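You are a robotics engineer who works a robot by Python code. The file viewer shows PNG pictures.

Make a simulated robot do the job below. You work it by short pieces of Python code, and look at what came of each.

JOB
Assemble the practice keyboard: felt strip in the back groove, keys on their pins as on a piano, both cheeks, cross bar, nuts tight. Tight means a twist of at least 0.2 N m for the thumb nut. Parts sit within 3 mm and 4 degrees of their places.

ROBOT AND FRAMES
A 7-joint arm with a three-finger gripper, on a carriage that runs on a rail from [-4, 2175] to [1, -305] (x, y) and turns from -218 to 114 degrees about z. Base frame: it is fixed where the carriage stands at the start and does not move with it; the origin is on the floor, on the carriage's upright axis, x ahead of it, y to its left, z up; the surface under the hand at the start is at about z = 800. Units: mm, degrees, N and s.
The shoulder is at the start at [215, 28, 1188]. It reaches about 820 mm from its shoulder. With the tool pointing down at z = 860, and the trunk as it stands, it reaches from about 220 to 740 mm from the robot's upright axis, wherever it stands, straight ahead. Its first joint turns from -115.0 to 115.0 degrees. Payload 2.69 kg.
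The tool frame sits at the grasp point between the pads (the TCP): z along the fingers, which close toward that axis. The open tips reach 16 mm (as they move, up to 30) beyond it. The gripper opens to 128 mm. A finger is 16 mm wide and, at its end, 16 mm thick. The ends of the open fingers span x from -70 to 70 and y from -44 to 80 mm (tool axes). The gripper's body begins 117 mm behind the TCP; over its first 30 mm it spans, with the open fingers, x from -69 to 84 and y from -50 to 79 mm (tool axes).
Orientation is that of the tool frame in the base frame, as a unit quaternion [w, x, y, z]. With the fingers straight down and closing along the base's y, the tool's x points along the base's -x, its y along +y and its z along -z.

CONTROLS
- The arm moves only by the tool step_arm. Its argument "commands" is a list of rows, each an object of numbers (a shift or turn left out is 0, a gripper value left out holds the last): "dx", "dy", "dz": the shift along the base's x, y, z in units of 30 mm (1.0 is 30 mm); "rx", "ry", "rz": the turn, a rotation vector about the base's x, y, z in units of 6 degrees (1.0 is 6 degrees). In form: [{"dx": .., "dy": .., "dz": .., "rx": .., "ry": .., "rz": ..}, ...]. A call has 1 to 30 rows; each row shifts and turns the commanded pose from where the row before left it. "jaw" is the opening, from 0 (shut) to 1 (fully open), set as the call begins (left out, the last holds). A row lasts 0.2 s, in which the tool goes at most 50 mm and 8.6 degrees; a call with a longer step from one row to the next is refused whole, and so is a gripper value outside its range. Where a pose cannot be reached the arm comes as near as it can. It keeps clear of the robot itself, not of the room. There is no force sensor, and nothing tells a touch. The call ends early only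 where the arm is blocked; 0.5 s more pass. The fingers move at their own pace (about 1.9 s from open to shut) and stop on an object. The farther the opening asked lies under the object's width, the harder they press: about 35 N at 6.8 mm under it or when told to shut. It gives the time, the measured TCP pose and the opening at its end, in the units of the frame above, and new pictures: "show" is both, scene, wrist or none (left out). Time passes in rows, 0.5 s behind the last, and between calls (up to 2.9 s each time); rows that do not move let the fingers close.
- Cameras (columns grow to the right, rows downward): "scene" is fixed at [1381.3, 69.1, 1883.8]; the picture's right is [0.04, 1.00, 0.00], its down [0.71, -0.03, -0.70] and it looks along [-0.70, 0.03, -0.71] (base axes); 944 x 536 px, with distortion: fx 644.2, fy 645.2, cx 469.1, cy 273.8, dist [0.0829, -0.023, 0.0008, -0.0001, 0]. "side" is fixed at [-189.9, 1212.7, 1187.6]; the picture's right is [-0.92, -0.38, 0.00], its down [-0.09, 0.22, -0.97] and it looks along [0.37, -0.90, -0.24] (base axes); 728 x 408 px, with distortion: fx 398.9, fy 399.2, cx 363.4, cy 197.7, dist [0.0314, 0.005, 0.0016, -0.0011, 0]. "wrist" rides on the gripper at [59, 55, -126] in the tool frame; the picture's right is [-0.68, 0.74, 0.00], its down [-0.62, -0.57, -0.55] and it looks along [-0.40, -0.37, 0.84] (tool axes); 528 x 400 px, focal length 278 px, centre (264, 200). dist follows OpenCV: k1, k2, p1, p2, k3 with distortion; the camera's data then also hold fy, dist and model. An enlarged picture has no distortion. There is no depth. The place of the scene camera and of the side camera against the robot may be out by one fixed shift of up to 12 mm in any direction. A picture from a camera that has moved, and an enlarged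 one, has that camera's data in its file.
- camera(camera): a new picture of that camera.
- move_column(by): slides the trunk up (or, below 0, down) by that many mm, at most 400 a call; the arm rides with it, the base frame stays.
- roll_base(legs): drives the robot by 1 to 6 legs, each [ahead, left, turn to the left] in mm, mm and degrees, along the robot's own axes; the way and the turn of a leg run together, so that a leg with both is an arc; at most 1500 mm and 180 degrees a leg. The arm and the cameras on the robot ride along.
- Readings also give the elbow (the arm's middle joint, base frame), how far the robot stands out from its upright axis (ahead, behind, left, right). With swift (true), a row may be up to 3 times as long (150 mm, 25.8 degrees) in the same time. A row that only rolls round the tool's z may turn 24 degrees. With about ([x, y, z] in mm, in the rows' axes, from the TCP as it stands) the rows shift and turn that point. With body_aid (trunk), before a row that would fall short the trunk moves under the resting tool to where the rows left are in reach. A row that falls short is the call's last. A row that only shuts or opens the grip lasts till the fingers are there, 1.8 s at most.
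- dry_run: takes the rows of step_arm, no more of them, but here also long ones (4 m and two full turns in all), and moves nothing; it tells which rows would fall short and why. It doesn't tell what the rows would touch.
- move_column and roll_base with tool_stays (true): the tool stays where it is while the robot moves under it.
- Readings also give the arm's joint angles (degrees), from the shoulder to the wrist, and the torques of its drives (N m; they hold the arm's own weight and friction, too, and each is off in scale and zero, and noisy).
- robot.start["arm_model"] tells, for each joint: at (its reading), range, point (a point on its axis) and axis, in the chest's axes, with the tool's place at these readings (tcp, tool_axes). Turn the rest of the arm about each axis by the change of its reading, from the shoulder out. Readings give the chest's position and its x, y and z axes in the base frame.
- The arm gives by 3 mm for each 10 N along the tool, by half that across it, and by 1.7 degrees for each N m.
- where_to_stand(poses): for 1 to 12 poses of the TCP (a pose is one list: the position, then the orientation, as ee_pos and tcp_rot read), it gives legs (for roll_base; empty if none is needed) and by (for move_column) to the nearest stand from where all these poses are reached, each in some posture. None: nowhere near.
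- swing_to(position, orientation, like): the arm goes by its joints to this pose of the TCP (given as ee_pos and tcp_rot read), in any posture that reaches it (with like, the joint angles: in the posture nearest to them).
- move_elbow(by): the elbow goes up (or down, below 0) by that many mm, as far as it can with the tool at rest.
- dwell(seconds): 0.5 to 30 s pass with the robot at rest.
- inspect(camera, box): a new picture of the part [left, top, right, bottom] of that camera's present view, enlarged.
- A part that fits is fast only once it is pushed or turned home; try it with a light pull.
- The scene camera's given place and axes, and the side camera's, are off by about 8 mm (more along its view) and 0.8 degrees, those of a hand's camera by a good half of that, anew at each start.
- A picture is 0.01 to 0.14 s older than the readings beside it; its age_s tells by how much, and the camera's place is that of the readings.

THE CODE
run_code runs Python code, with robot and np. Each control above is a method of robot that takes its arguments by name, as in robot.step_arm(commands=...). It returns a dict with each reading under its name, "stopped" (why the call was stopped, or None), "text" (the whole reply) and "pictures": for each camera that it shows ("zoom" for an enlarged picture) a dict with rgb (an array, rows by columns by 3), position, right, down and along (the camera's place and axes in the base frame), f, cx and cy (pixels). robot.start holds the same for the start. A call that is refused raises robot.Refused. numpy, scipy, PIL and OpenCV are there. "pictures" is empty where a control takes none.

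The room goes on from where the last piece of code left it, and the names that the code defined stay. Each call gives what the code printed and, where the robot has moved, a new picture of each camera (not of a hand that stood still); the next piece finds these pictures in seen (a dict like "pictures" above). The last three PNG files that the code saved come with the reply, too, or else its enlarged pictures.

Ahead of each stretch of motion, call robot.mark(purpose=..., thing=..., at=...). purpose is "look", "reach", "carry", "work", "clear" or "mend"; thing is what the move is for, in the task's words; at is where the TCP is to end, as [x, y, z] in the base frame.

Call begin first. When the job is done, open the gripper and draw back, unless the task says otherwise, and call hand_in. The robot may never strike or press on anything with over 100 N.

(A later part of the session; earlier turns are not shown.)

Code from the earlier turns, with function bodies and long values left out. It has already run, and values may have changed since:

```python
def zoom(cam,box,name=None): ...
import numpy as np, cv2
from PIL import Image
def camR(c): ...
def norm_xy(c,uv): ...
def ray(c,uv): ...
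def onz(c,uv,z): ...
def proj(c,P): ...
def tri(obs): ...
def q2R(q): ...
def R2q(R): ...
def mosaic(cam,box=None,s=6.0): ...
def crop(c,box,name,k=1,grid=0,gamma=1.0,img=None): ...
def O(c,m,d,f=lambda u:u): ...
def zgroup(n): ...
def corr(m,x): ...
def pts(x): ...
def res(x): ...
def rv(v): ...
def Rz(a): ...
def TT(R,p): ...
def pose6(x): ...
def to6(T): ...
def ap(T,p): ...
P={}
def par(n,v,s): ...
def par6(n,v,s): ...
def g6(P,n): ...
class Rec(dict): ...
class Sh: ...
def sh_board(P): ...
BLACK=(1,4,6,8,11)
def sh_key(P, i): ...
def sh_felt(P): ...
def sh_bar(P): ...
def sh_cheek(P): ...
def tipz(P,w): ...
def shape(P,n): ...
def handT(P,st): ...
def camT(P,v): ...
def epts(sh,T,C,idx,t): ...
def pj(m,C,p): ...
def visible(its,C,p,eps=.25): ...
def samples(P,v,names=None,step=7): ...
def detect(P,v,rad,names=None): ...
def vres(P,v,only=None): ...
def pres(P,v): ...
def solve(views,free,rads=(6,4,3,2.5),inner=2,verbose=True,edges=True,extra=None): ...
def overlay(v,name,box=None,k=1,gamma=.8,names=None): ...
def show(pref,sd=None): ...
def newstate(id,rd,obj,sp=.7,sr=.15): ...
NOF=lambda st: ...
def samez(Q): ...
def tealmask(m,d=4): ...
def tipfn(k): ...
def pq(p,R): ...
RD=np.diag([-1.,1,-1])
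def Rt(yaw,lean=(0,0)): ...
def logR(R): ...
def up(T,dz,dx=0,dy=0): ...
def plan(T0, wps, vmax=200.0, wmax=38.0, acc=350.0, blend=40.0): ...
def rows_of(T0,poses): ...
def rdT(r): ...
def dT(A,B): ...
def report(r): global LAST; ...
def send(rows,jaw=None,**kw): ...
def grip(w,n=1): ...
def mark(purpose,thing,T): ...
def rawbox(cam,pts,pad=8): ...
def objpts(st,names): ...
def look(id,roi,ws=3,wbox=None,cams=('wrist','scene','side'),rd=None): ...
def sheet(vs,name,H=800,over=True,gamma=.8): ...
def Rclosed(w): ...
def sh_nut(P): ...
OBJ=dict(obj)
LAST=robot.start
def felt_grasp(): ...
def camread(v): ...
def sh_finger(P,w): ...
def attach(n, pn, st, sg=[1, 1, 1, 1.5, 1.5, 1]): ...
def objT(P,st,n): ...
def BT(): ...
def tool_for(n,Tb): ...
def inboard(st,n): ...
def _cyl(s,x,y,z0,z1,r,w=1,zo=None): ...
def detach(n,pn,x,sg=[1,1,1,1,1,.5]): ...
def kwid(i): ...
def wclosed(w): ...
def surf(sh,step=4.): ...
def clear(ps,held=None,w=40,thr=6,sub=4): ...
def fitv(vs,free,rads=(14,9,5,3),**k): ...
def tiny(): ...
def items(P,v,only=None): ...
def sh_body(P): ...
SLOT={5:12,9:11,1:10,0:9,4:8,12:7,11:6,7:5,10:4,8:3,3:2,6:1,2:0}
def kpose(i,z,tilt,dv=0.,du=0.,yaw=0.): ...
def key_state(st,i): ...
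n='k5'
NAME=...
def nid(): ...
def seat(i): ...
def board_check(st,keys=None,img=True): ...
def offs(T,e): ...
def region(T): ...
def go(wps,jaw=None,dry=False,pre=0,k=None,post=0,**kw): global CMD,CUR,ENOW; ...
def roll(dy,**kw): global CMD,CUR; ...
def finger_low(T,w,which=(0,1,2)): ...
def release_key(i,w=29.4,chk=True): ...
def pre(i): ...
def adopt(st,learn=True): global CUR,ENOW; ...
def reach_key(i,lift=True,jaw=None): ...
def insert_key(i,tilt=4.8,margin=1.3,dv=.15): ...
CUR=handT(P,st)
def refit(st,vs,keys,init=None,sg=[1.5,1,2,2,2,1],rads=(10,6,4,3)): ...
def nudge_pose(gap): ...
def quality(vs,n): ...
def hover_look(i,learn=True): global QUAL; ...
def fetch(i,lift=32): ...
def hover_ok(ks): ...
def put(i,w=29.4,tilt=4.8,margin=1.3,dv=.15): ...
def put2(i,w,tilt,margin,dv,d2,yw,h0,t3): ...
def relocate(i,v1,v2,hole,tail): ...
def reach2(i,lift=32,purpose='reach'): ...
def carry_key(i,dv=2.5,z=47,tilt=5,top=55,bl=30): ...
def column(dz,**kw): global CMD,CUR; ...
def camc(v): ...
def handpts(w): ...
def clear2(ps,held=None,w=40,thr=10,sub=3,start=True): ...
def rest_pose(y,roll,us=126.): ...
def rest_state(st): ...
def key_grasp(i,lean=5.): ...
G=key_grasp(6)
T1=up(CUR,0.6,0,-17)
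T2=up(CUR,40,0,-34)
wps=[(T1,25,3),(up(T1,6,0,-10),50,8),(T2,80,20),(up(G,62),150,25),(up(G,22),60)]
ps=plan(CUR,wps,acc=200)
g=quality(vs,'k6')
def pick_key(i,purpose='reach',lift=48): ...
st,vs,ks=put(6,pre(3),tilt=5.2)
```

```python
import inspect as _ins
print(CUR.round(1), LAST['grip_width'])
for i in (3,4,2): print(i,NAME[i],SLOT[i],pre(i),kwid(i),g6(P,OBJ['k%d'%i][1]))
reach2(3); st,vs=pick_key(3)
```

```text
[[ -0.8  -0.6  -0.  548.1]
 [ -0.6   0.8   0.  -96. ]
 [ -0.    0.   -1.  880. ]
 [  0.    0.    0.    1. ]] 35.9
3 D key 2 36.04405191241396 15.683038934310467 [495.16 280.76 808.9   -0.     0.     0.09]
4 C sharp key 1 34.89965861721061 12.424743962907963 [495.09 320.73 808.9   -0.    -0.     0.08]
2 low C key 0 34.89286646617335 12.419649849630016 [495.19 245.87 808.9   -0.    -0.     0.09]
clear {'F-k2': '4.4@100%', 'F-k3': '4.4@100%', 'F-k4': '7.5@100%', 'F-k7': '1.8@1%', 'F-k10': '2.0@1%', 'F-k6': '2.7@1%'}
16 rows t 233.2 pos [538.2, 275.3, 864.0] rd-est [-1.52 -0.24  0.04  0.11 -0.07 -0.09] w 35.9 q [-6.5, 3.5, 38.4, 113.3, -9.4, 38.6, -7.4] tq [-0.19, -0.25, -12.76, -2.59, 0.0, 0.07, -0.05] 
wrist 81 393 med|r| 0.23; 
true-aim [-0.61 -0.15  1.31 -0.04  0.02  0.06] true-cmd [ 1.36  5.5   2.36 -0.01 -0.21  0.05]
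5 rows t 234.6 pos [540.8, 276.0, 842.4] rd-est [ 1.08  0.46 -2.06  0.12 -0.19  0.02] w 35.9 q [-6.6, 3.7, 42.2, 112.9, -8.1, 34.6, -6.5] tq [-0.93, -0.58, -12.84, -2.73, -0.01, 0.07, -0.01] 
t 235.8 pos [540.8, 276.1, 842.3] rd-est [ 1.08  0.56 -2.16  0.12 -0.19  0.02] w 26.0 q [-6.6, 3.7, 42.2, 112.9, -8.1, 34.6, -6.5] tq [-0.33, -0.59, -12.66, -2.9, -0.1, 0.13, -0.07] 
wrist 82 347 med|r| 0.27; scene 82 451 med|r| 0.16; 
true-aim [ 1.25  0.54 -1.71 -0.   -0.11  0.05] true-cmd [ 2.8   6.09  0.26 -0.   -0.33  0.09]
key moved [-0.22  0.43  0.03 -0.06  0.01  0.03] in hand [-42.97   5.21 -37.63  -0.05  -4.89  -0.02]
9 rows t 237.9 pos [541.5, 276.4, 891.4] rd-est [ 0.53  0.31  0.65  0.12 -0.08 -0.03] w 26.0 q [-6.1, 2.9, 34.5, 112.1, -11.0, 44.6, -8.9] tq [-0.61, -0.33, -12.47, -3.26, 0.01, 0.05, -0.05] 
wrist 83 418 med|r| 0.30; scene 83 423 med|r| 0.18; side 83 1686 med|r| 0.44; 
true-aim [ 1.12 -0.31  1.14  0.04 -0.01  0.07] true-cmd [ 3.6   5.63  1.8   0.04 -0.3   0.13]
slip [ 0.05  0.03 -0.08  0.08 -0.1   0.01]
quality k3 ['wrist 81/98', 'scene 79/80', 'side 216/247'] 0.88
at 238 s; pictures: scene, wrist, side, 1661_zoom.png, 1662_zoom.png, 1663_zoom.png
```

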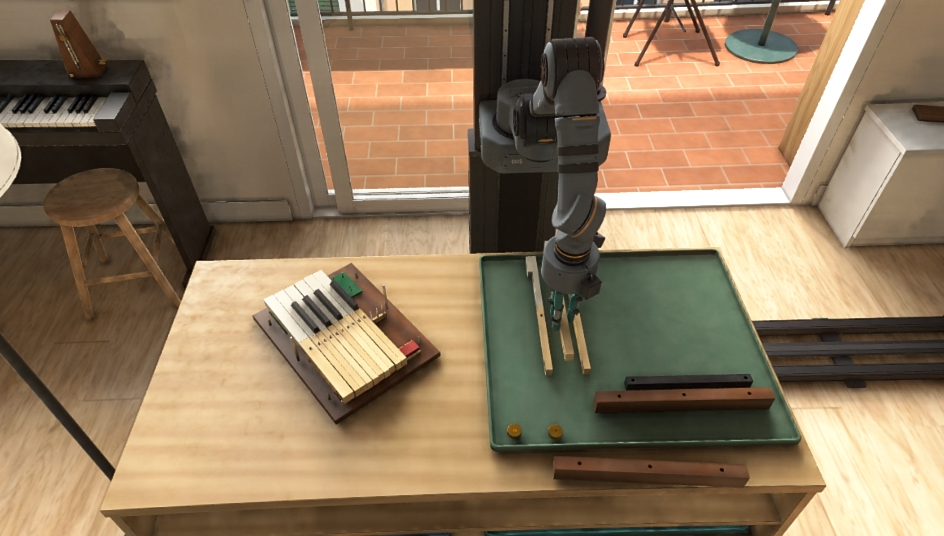

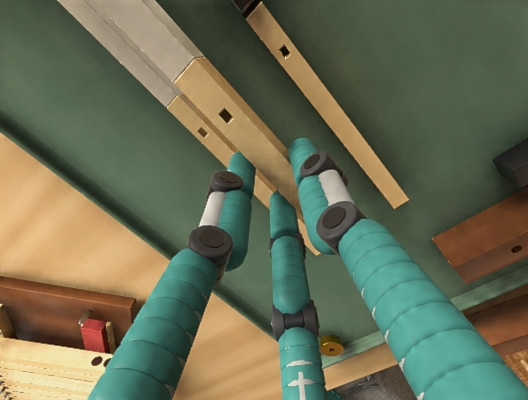

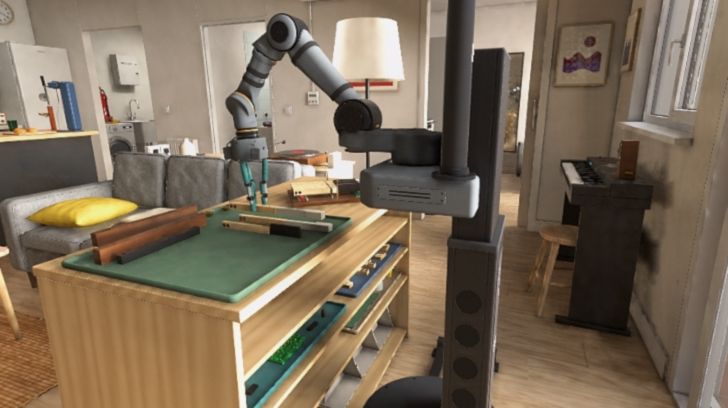

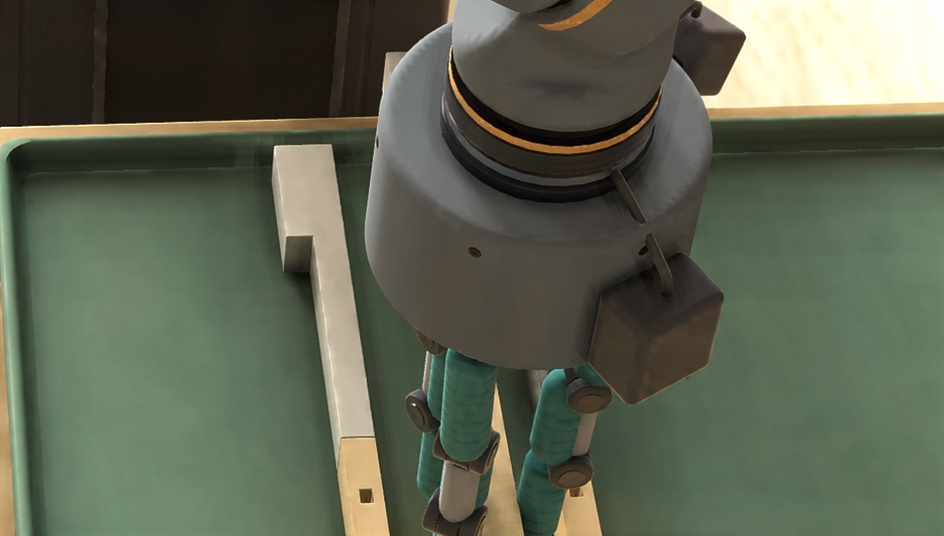

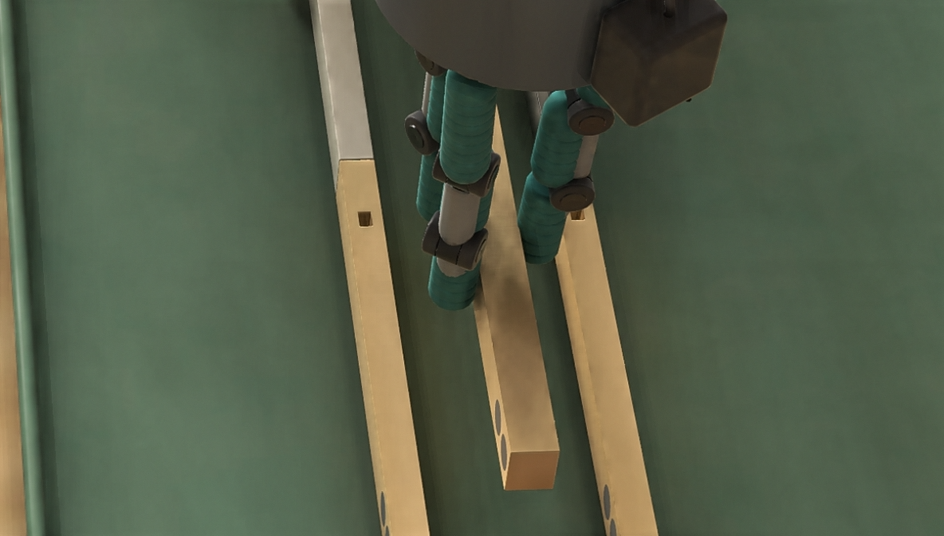

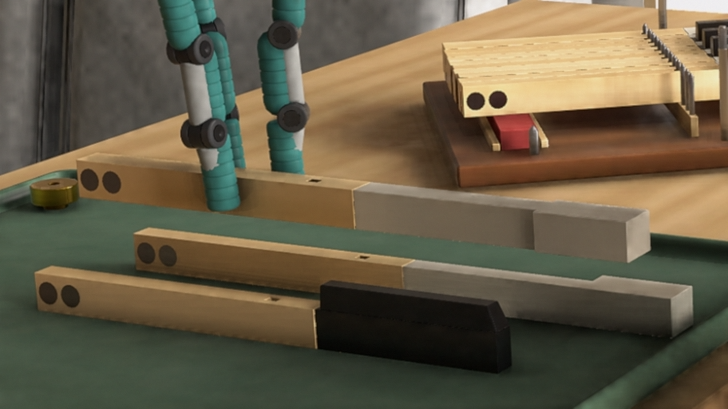

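```python
st,vs,ks=carry_key(3); hover_ok(ks); st,vs,ks=put(3,pre(4),tilt=5.2)
```

```text
clear {'k3-board': '8.6@100%', 'k3-k10': '4.9@100%', 'k3-k6': '3.2@100%'} 19
19 rows t 242.2 pos [530.0, -92.0, 901.6] rd-est [-0.92 -1.61 -0.1   0.3   0.24 -0.29] w 26.0 q [32.3, 4.1, 43.2, 89.1, -14.8, 56.0, -88.6] tq [-0.19, -0.04, -15.04, -4.69, 0.04, 0.01, -0.16] 
wrist 84 1253 med|r| 0.33; scene 84 2512 med|r| 0.26; side 84 1127 med|r| 0.41; 
true-aim [-0.98 -0.96  1.36  0.08  0.2  -0.17] true-cmd [ 1.15  5.54  2.84  0.19 -0.08 -0.18]
in hand [-42.88   5.18 -37.69  -0.2   -4.98  -0.08]
k3 hole du -1.89 dv 2.52 z 48.48 | front dv 3.69 z 35.30 | tail dv 1.46 z 60.37 | roll -0.04 tilt 4.88 yaw -0.44
quality k3 ['wrist 73/97', 'scene 176/179', 'side 167/232'] 0.82
5 rows t 243.4 pos [532.7, -90.9, 890.0] rd-est [ 0.25  1.17 -1.67  0.12  0.11  0.1 ] w 26.0 q [32.2, 4.0, 45.0, 88.9, -14.3, 54.1, -88.3] tq [-0.81, -0.49, -14.79, -3.84, 0.0, 0.04, -0.02] 
wrist 85 1204 med|r| 0.35; scene 85 2445 med|r| 0.26; side 85 938 med|r| 0.33; 
true-aim [ 0.33  0.84 -0.28 -0.14  0.05  0.11] true-cmd [ 1.77  6.67  2.15  0.02 -0.09 -0.02]
in hand [-42.81   5.18 -37.7   -0.13  -5.01  -0.07]
k3 hole du 0.45 dv 0.48 z 36.80 | front dv 0.28 z 23.55 | tail dv 0.67 z 48.75 | roll -0.01 tilt 4.91 yaw 0.08
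quality k3 ['wrist 73/97', 'scene 135/137', 'side 165/227'] 0.81
zf 25.838769614571873 yaw 0.043646807745900046
3 rows t 244.3 pos [531.6, -92.8, 879.6] rd-est [-1.13 -1.07 -1.05  0.07  0.29  0.02] w 26.0 q [32.2, 4.1, 46.5, 88.9, -13.7, 52.4, -87.9] tq [-1.0, -0.19, -14.73, -4.69, -0.14, 0.01, -0.08] 
wrist 86 1152 med|r| 0.38; scene 86 2412 med|r| 0.30; side 86 974 med|r| 0.32; 
true-aim [ 0.25 -0.55 -0.29 -0.15  0.25 -0.06] true-cmd [ 2.01  5.95  1.82 -0.1   0.13 -0.09]
in hand [-42.78   5.22 -37.64  -0.19  -5.04  -0.07]
k3 hole du 0.01 dv -0.34 z 25.83 | front dv -0.29 z 12.49 | tail dv -0.39 z 37.85 | roll -0.03 tilt 4.94 yaw -0.02
quality k3 ['wrist 68/97', 'scene 106/115', 'side 163/225'] 0.77
t 245.1 pos [531.7, -92.9, 879.6] rd-est [-1.28 -0.61 -0.75  0.22  0.04  0.08] w 34.4 q [32.2, 4.1, 46.5, 88.8, -13.7, 52.4, -87.9] tq [-0.85, -0.4, -14.55, -4.35, -0.06, 0.01, -0.04] 
wrist 87 1193 med|r| 0.35; scene 87 2377 med|r| 0.28; side 87 1254 med|r| 0.46; 
true-aim [ 0.08 -0.02 -0.12  0.02 -0.06  0.02] true-cmd [ 2.09  5.93  1.7  -0.07  0.07 -0.07]
k3 hole du -0.95 dv 0.51 z 13.05 | front dv 0.19 z 13.20 | tail dv 0.80 z 12.92 | roll 0.07 tilt -0.05 yaw 0.12
quality k3 ['wrist 65/105', 'scene 88/90', 'side 150/219'] 0.73
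at 245 s; pictures: scene, wrist, side, a.png
```

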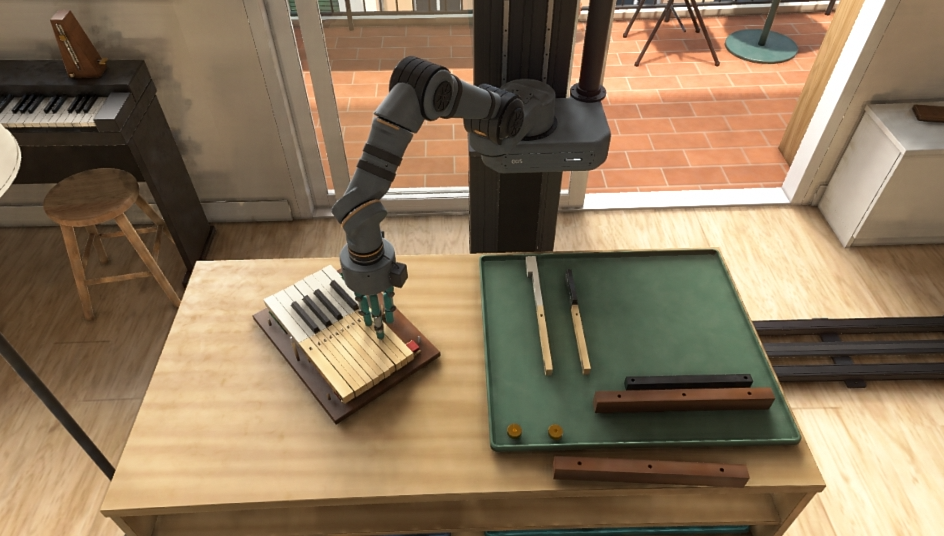

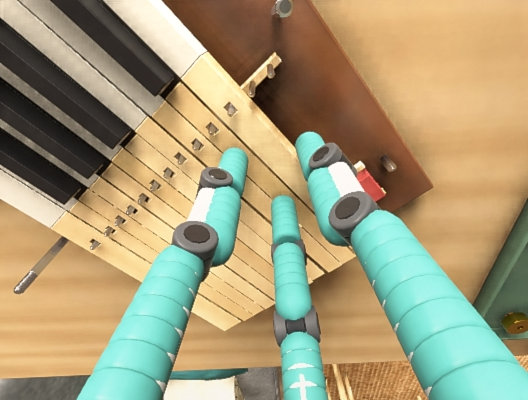

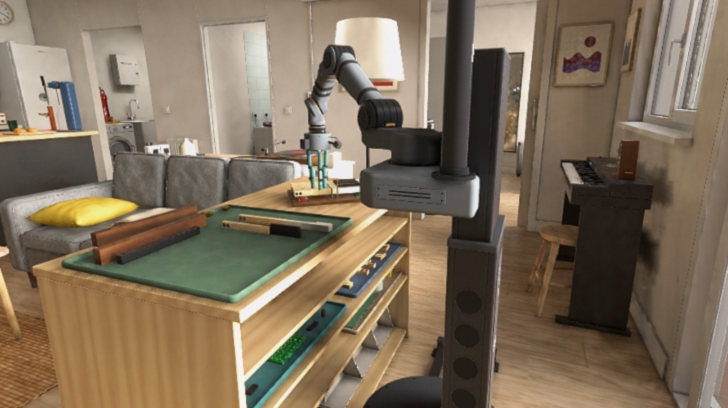

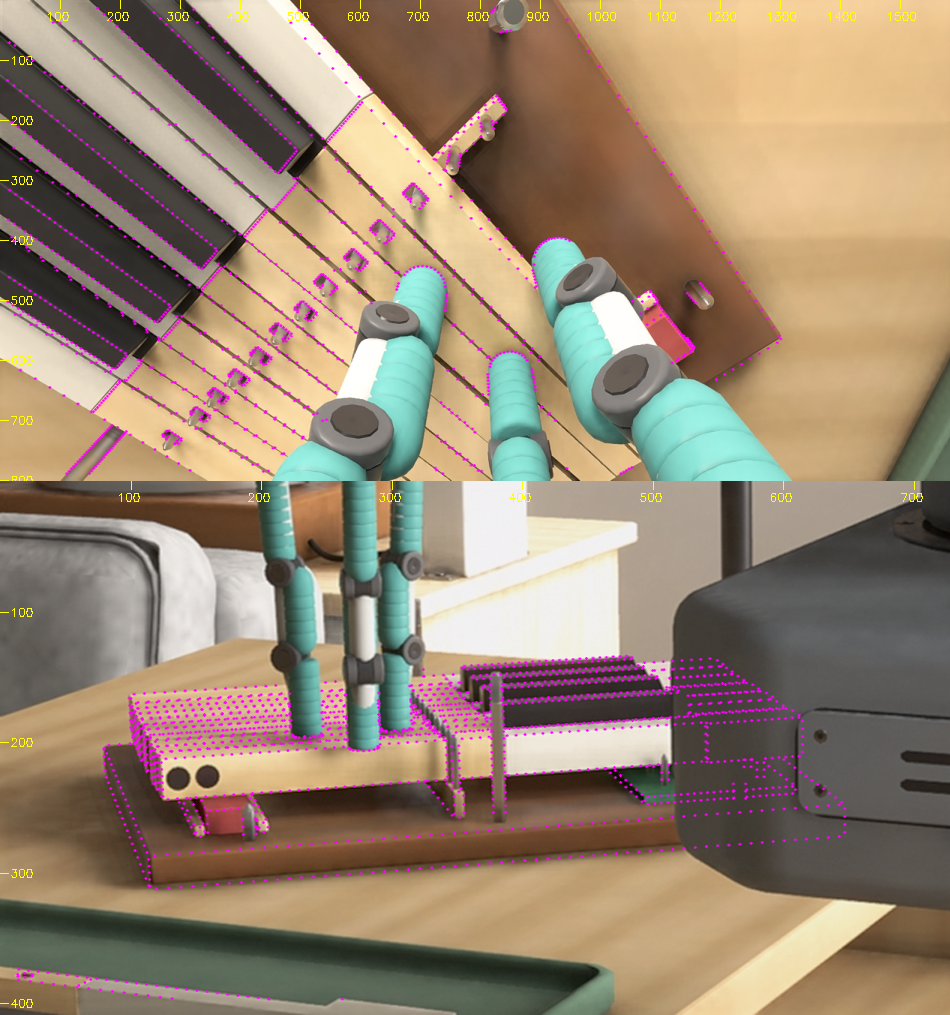

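```python
reach2(4); st,vs=pick_key(4); tiny()
```

```text
clear {'F-k3': '3.9@1%', 'F-k4': '5.4@100%', 'F-k10': '2.5@1%', 'F-k6': '2.5@1%'}
16 rows t 248.8 pos [548.2, 316.4, 864.0] rd-est [-1.43  0.33 -0.59  0.44 -0.07 -0.45] w 34.4 q [-11.7, 4.7, 40.3, 108.8, -9.2, 41.7, -4.9] tq [-0.65, -0.27, -12.79, -3.02, 0.08, 0.07, -0.01] 
wrist 88 378 med|r| 0.31; 
true-aim [-0.08  0.46 -0.18  0.19 -0.02 -0.21] true-cmd [ 2.46  5.84  1.48  0.17 -0.16 -0.18]
4 rows t 250.0 pos [547.9, 317.4, 844.6] rd-est [-1.73  1.33 -0.49  0.    0.16  0.03] w 34.4 q [-12.0, 4.9, 43.4, 108.8, -8.6, 38.1, -3.8] tq [-0.71, -0.33, -12.75, -2.99, 0.0, 0.09, -0.06] 
t 251.2 pos [548.0, 317.4, 844.4] rd-est [-1.63  1.33 -0.69  0.    0.16  0.03] w 21.6 q [-11.9, 4.9, 43.4, 108.8, -8.5, 38.1, -3.8] tq [-0.72, -0.49, -13.18, -2.94, -0.09, 0.13, -0.05] 
wrist 89 317 med|r| 0.24; scene 89 370 med|r| 0.20; 
true-aim [-0.59  0.38 -0.46  0.05  0.02  0.1 ] true-cmd [ 1.9   6.08  1.08  0.16 -0.14 -0.01]
key moved [-0.02  0.19  0.04 -0.35  0.08  0.03] in hand [-50.62   4.61 -40.28  -0.39  -4.94  -0.09]
9 rows t 253.5 pos [550.0, 315.1, 890.8] rd-est [ 0.96 -1.35 -1.83 -0.05  0.14 -0.07] w 21.6 q [-11.3, 4.1, 36.2, 108.0, -11.3, 47.5, -6.0] tq [-1.07, -0.45, -12.72, -3.73, 0.04, 0.1, -0.01] 
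wrist 90 379 med|r| 0.30; scene 90 337 med|r| 0.20; side 90 1105 med|r| 0.41; 
true-aim [ 0.92 -1.19 -0.03 -0.01  0.04 -0.02] true-cmd [ 3.    4.74  1.2   0.12 -0.1  -0.05]
slip [ 0.08 -0.01 -0.13  0.1  -0.14  0.04]
quality k4 ['wrist 103/117', 'scene 73/73', 'side 204/224'] 0.92
at 253 s; pictures: scene, wrist, side, a.png
```

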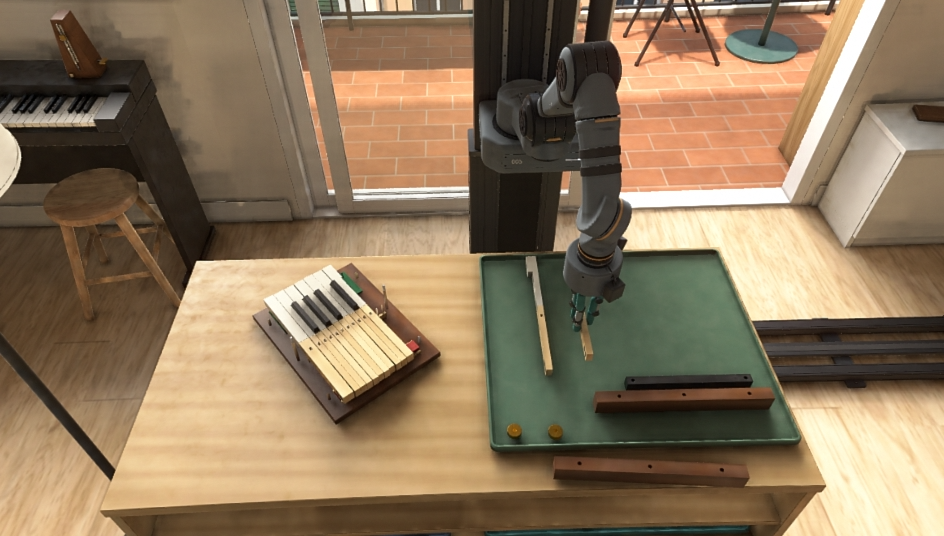

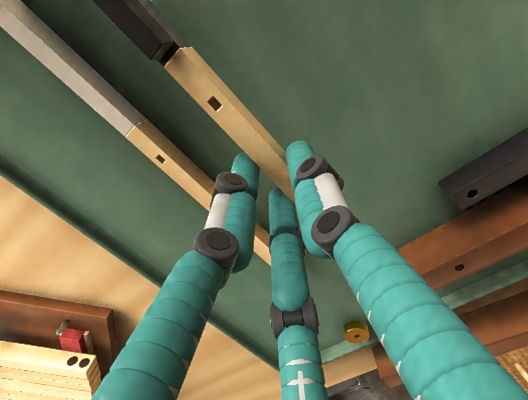

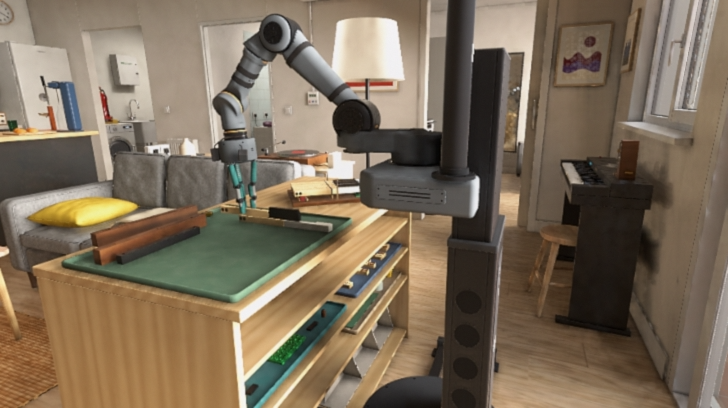

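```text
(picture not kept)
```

```python
st,vs,ks=carry_key(4); hover_ok(ks); st,vs,ks=put(4,pre(2),tilt=5.2)
```

```text
clear {'k4-board': '8.0@100%', 'k4-k3': '4.7@100%'} 19
19 rows t 257.7 pos [528.5, -73.7, 903.0] rd-est [-0.95 -1.84 -1.29  0.28  0.16 -0.09] w 21.6 q [29.6, 5.7, 41.6, 92.6, -14.2, 54.0, -87.1] tq [0.11, -0.35, -14.58, -4.18, -0.05, -0.05, -0.12] 
wrist 91 1299 med|r| 0.34; scene 91 2632 med|r| 0.28; side 91 1089 med|r| 0.43; 
true-aim [-0.34 -0.95 -1.22  0.01  0.13 -0.09] true-cmd [ 1.55  5.08  0.41  0.16  0.04 -0.22]
in hand [-50.52   4.65 -40.53   0.07  -5.11  -0.04]
k4 hole du 1.11 dv 2.15 z 45.75 | front dv 2.71 z 36.45 | tail dv 1.42 z 57.77 | roll 0.45 tilt 4.94 yaw -0.28
quality k4 ['wrist 103/117', 'scene 152/157', 'side 148/206'] 0.84
4 rows t 258.7 pos [529.0, -73.6, 894.3] rd-est [-0.92  0.47 -0.12 -0.13 -0.01  0.15] w 21.6 q [29.5, 5.9, 42.2, 93.6, -13.7, 51.3, -86.6] tq [-0.44, -0.56, -14.3, -4.28, 0.1, -0.01, -0.07] 
wrist 92 1262 med|r| 0.34; scene 92 2598 med|r| 0.31; side 92 971 med|r| 0.46; 
true-aim [ 0.18 -0.21  1.08 -0.24 -0.12  0.19] true-cmd [ 1.83  5.15  1.86 -0.09 -0.11 -0.  ]
in hand [-50.45   4.53 -40.61  -0.22  -5.16   0.01]
k4 hole du 1.03 dv -0.59 z 38.03 | front dv -1.01 z 28.64 | tail dv -0.05 z 50.19 | roll -0.55 tilt 4.99 yaw 0.20
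quality k4 ['wrist 108/119', 'scene 135/142', 'side 173/204'] 0.89
zf 22.714419581540536 yaw 0.10408796663721298
4 rows t 260.0 pos [529.8, -75.1, 880.1] rd-est [ 0.19 -0.82 -0.23  0.2  -0.21  0.03] w 21.6 q [29.6, 6.0, 44.4, 93.5, -12.4, 49.2, -86.7] tq [-0.97, -0.8, -14.32, -4.01, 0.06, -0.18, -0.04] 
wrist 93 1158 med|r| 0.38; scene 93 2554 med|r| 0.30; side 93 1091 med|r| 0.41; 
true-aim [ 0.37 -0.23 -0.09 -0.02 -0.17  0.09] true-cmd [ 2.18  5.07  1.55 -0.03 -0.25  0.04]
in hand [-50.51   4.86 -40.4    0.44  -5.1   -0.08]
k4 hole du 0.97 dv -0.10 z 22.72 | front dv -0.27 z 12.81 | tail dv 0.13 z 35.53 | roll 0.54 tilt 5.26 yaw 0.12
quality k4 ['wrist 83/117', 'scene 107/121', 'side 151/204'] 0.77
t 260.7 pos [529.9, -75.0, 880.1] rd-est [-0.08 -0.48 -0.14  0.22 -0.04 -0.06] w 35.1 q [29.6, 6.0, 44.3, 93.5, -12.4, 49.2, -86.7] tq [-0.42, -0.4, -14.41, -4.1, -0.02, 0.03, -0.11] 
wrist 94 1169 med|r| 0.38; scene 94 2543 med|r| 0.30; side 94 1310 med|r| 0.46; 
true-aim [ 0.04  0.04  0.11  0.01 -0.08  0.  ] true-cmd [ 2.22  5.11  1.67 -0.03 -0.33  0.04]
k4 hole du 0.85 dv 0.31 z 12.93 | front dv -0.50 z 13.10 | tail dv 1.35 z 12.72 | roll 0.36 tilt -0.09 yaw 0.43
quality k4 ['wrist 114/130', 'scene 63/110', 'side 146/200'] 0.73
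at 261 s; pictures: scene, wrist, side, a.png
```

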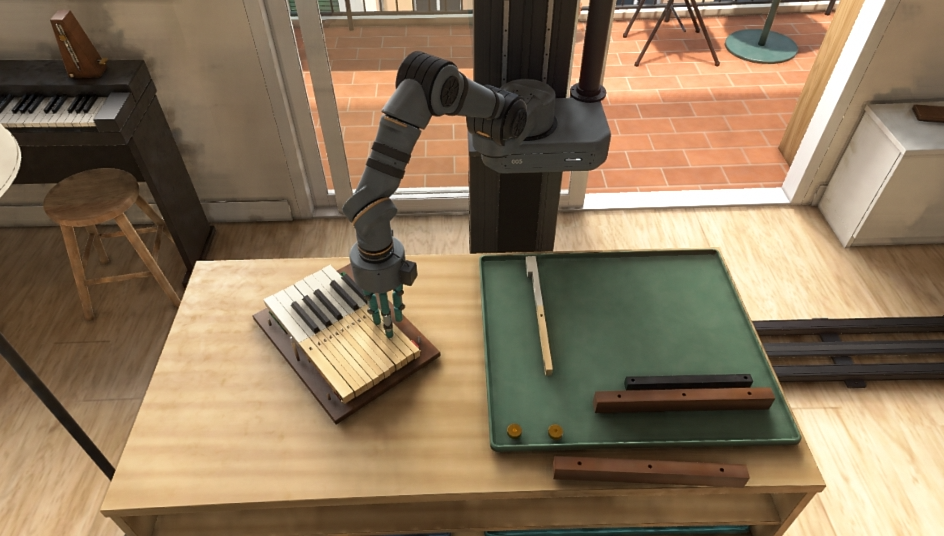

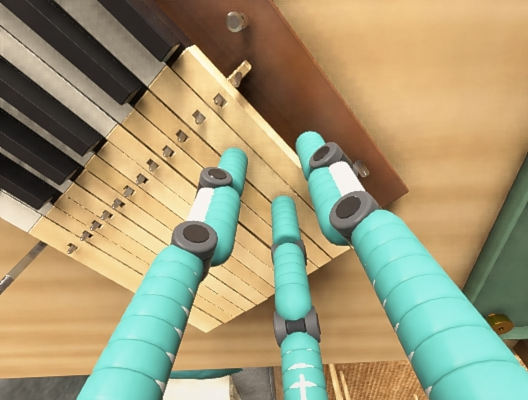

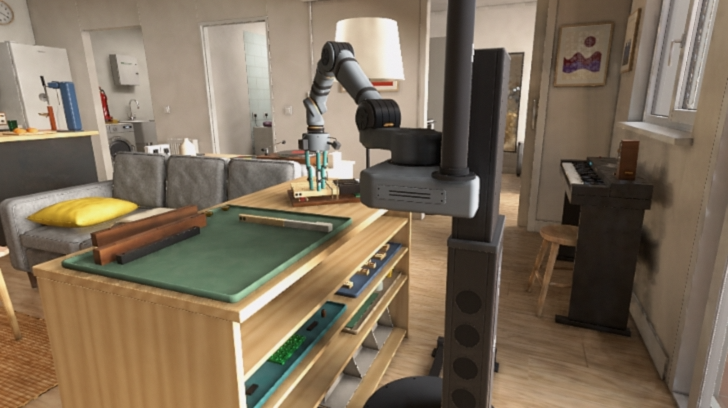

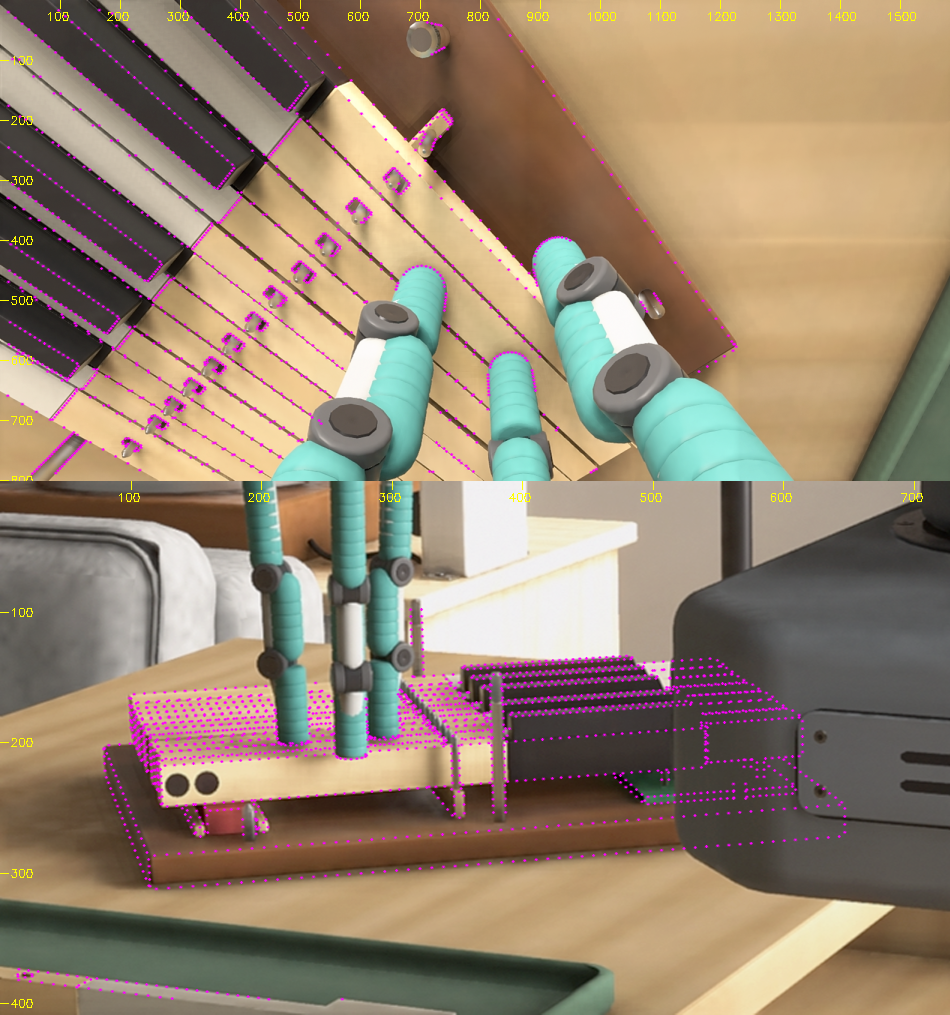

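```python
reach2(2); st,vs=pick_key(2); tiny()
n='k2'
for z,dv in ((47,2.5),(37,.15),(24,.15)):
    T=tool_for(n,kpose(2,z,5,dv=dv)); print(z,clear2([T],held=n,w=22,thr=20,start=False), clear2([T],held=None,w=40,thr=20,start=False))
```

```text
clear {'F-k2': '4.8@100%', 'F-k3': '2.4@1%', 'F-k4': '4.6@1%', 'F-k6': '2.4@1%'}
14 rows t 264.0 pos [538.7, 241.9, 863.2] rd-est [-1.03  0.7  -0.49  0.13  0.04  0.25] w 35.1 q [-4.3, 5.8, 38.5, 113.8, -9.9, 37.9, -11.2] tq [-1.14, -0.25, -12.3, -3.03, 0.0, 0.0, -0.06] 
wrist 95 182 med|r| 0.28; 
true-aim [-0.63  0.97 -0.23  0.13 -0.01  0.19] true-cmd [ 1.97  5.89  0.87  0.18 -0.19  0.18]
4 rows t 265.0 pos [537.9, 241.4, 843.6] rd-est [-1.83  0.2  -0.59  0.1  -0.07 -0.32] w 35.1 q [-4.6, 6.2, 41.5, 113.9, -8.9, 34.2, -9.9] tq [-1.07, -0.34, -12.08, -2.53, 0.04, 0.07, 0.0] 
t 266.2 pos [537.9, 241.6, 843.4] rd-est [-1.83  0.4  -0.79  0.1  -0.07 -0.32] w 21.7 q [-4.6, 6.2, 41.6, 113.9, -8.8, 34.1, -9.9] tq [-0.55, -0.54, -12.54, -2.69, -0.02, 0.08, -0.08] 
wrist 96 129 med|r| 0.36; scene 96 100 med|r| 0.21; 
true-aim [-1.04  1.3  -0.13  0.12 -0.06 -0.3 ] true-cmd [ 1.12  6.9   0.81  0.26 -0.25 -0.17]
key moved [ 0.75  1.43  0.   -0.05  0.03 -0.21] in hand [-39.57   4.57 -38.72  -0.17  -4.91   0.08]
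9 rows t 268.4 pos [538.6, 241.8, 890.7] rd-est [-0.09 -0.7  -1.36 -0.01 -0.01 -0.02] w 2.6 q [-4.0, 5.3, 34.1, 113.2, -11.4, 43.8, -12.3] tq [-0.43, -0.42, -12.05, -3.65, -0.16, 0.18, -0.08] 
Traceback (most recent call last):
  File "code70", line 1, in <module>
    reach2(2); st,vs=pick_key(2); tiny()
                     ~~~~~~~~^^^
  File "code63", line 12, in pick_key
    assert abs(LAST['grip_width']-w0)<1.5,'lost'
           ^^^^^^^^^^^^^^^^^^^^^^^^^^^^^^
AssertionError: lost
at 268 s; pictures: scene, wrist, side, 1899_zoom.png, 1900_zoom.png, 1901_zoom.png
```

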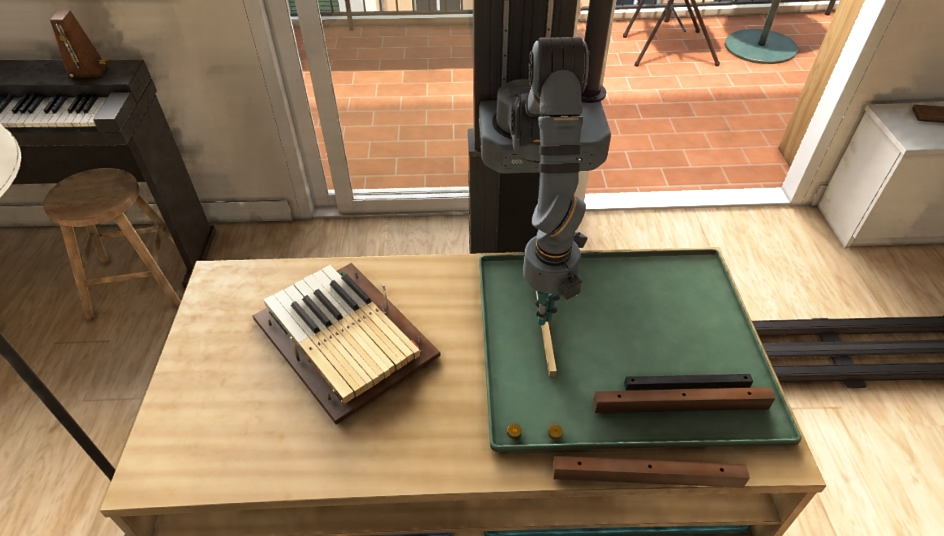

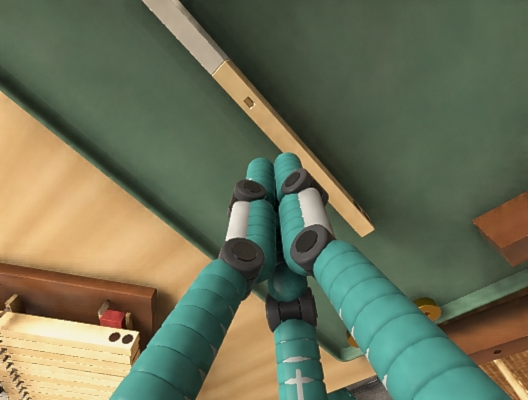

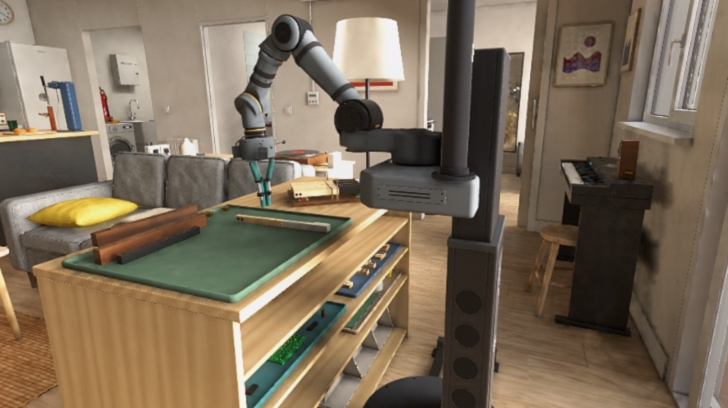

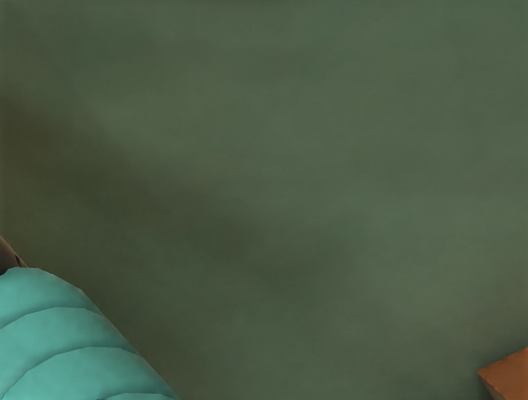

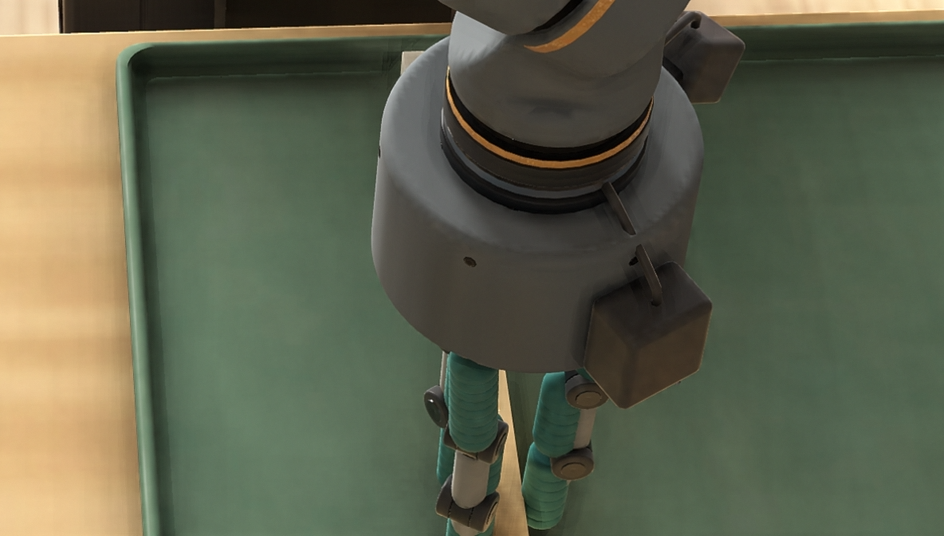

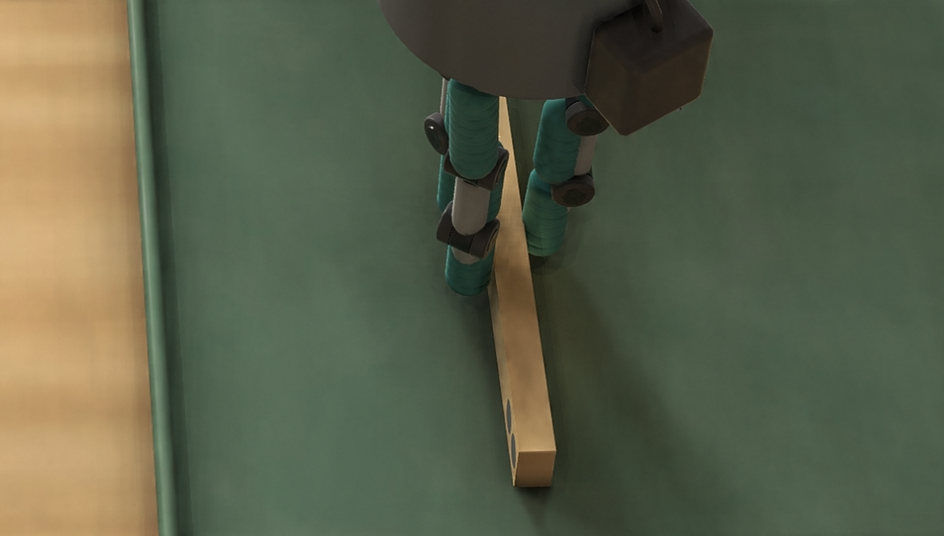

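```python
OBJ['k2']=('world','k2_0')
st,vs=look(nid(),['k2'],cams=('wrist','scene'),wbox=[0,0,528,267])
for v in vs: print(v['m']['rgb'].shape, v.get('cam'))
a=overlay(vs[0],None,k=.6); b=overlay(vs[1],None,k=a.shape[1]/vs[1]['m']['rgb'].shape[1]); w=min(a.shape[1],b.shape[1]); Image.fromarray(np.vstack([a[:,:w],b[:,:w]])).save('a.png')
```

```text
(801, 1584, 3) wrist
(809, 944, 3) scene
at 268 s; pictures: a.png
```

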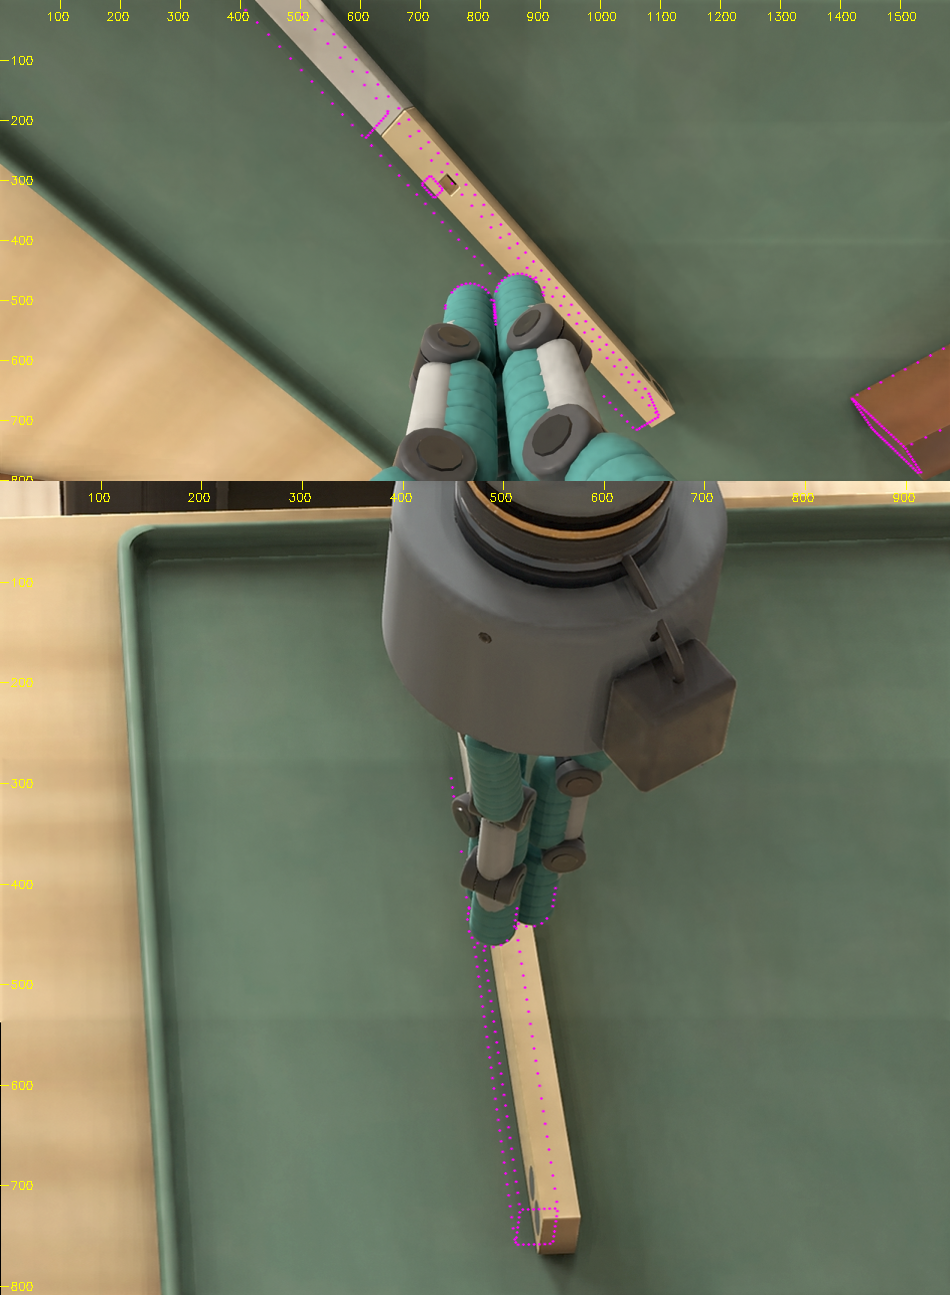

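```python
relocate(2,vs[0],vs[1],(747,307),(1100,700)); print(quality(vs,'k2'))
a=overlay(vs[0],None,k=.6); b=overlay(vs[1],None,k=a.shape[1]/vs[1]['m']['rgb'].shape[1]); w=min(a.shape[1],b.shape[1]); Image.fromarray(np.vstack([a[:,:w],b[:,:w]])).save('a.png')
print(dT(key_grasp(2),CUR))
```

```text
old [495.19 245.87 808.9   -0.    -0.     0.09]
wrist 97 148 med|r| 0.21; scene 97 99 med|r| 1.66; 
k2_0 [498.58 250.94 808.84   0.01   0.01   0.65] [0.07 0.06 0.09 0.1  0.02 0.04]
quality k2 ['wrist 145/148', 'scene 10/99'] 0.63
0.6275303643724697
[  4.47   4.2  -47.94  -0.11   0.07   0.87]
at 268 s; pictures: a.png
```

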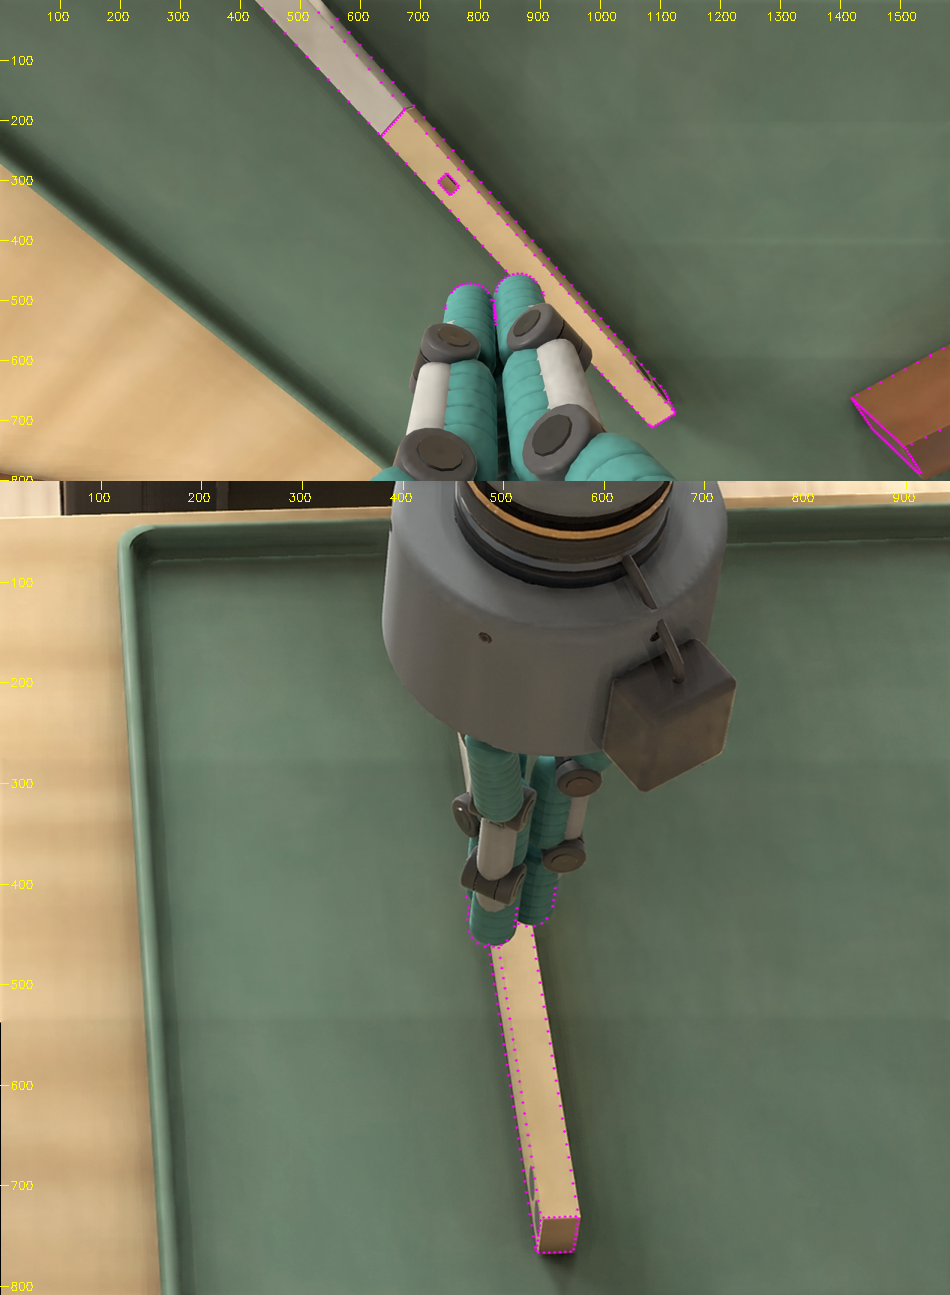

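```python
for v in vs: v['use']=['F','k2']
sd=fitv(vs,['k2_0']); adopt(st); print(g6(P,'k2_0'),quality(vs,'k2'))
G=key_grasp(2); mark('mend',NAME[2],G)
go([(up(G,19.5),35)],jaw=pre(2))
st,vs=look(nid(),['F','k2'],cams=('wrist',),wbox=[0,0,528,267]); fitv(vs,[]); adopt(st); print(dT(key_grasp(2),CUR))
st,vs=pick_key(2,purpose='mend'); tiny()
```

```text
wrist 97 148 med|r| 0.10; scene 97 98 med|r| 0.12; 
true-aim [ 0.4  -0.09 -1.2  -0.01 -0.06  0.03] true-cmd [ 1.89  6.33 -0.33  0.2  -0.29 -0.06]
quality k2 ['wrist 145/148', 'scene 92/99'] 0.96
[499.13 251.49 808.9    0.01   0.     0.68] 0.9595141700404858
5 rows t 269.8 pos [544.0, 249.3, 864.0] rd-est [0.29 2.02 0.32 0.02 0.04 0.12] w 35.4 q [-4.6, 5.2, 38.9, 112.0, -10.3, 39.5, -11.3] tq [-0.14, -0.25, -12.66, -2.96, 0.0, 0.02, -0.07] 
wrist 98 181 med|r| 0.28; 
true-aim [0.53 1.39 0.65 0.01 0.02 0.15] true-cmd [ 2.41  7.61  0.7   0.2  -0.25  0.1 ]
[ -0.53  -1.39 -20.15  -0.01  -0.02  -0.15]
5 rows t 271.1 pos [544.6, 245.8, 845.0] rd-est [ 0.89 -1.48  0.82  0.02  0.04  0.12] w 35.4 q [-4.6, 5.5, 42.1, 112.1, -9.4, 35.8, -10.5] tq [-0.99, -0.39, -12.94, -2.46, 0.03, 0.05, -0.06] 
t 272.3 pos [544.5, 246.0, 845.0] rd-est [ 0.79 -1.28  0.82  0.02  0.04  0.12] w 21.8 q [-4.6, 5.5, 42.1, 112.1, -9.3, 35.7, -10.5] tq [-0.61, -0.26, -12.74, -2.89, -0.09, 0.2, -0.07] 
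wrist 99 131 med|r| 0.37; scene 99 99 med|r| 0.16; 
true-aim [ 0.58 -1.39  0.84  0.04  0.05  0.12] true-cmd [ 2.83  5.76  1.46  0.23 -0.19  0.18]
key moved [-0.04 -1.61  0.1  -0.05  0.09  0.14] in hand [-41.8    4.6  -39.87  -0.09  -4.96   0.02]
9 rows t 274.3 pos [543.7, 246.4, 892.1] rd-est [-0.59  0.51 -0.93 -0.01 -0.01 -0.  ] w 21.8 q [-4.0, 4.7, 34.6, 111.2, -12.0, 45.5, -13.1] tq [-0.41, -0.28, -12.37, -3.64, -0.16, 0.22, -0.11] 
wrist 100 189 med|r| 0.35; scene 100 98 med|r| 0.18; side 100 1430 med|r| 0.40; 
true-aim [ 0.19  0.2   0.13 -0.15 -0.05 -0.02] true-cmd [ 2.8   6.24  1.31  0.07 -0.25  0.11]
slip [ 0.04 -0.03 -0.17 -0.03 -0.05 -0.05]
quality k2 ['wrist 78/89', 'scene 76/77', 'side 196/215'] 0.92
at 274 s; pictures: scene, wrist, side, a.png
```

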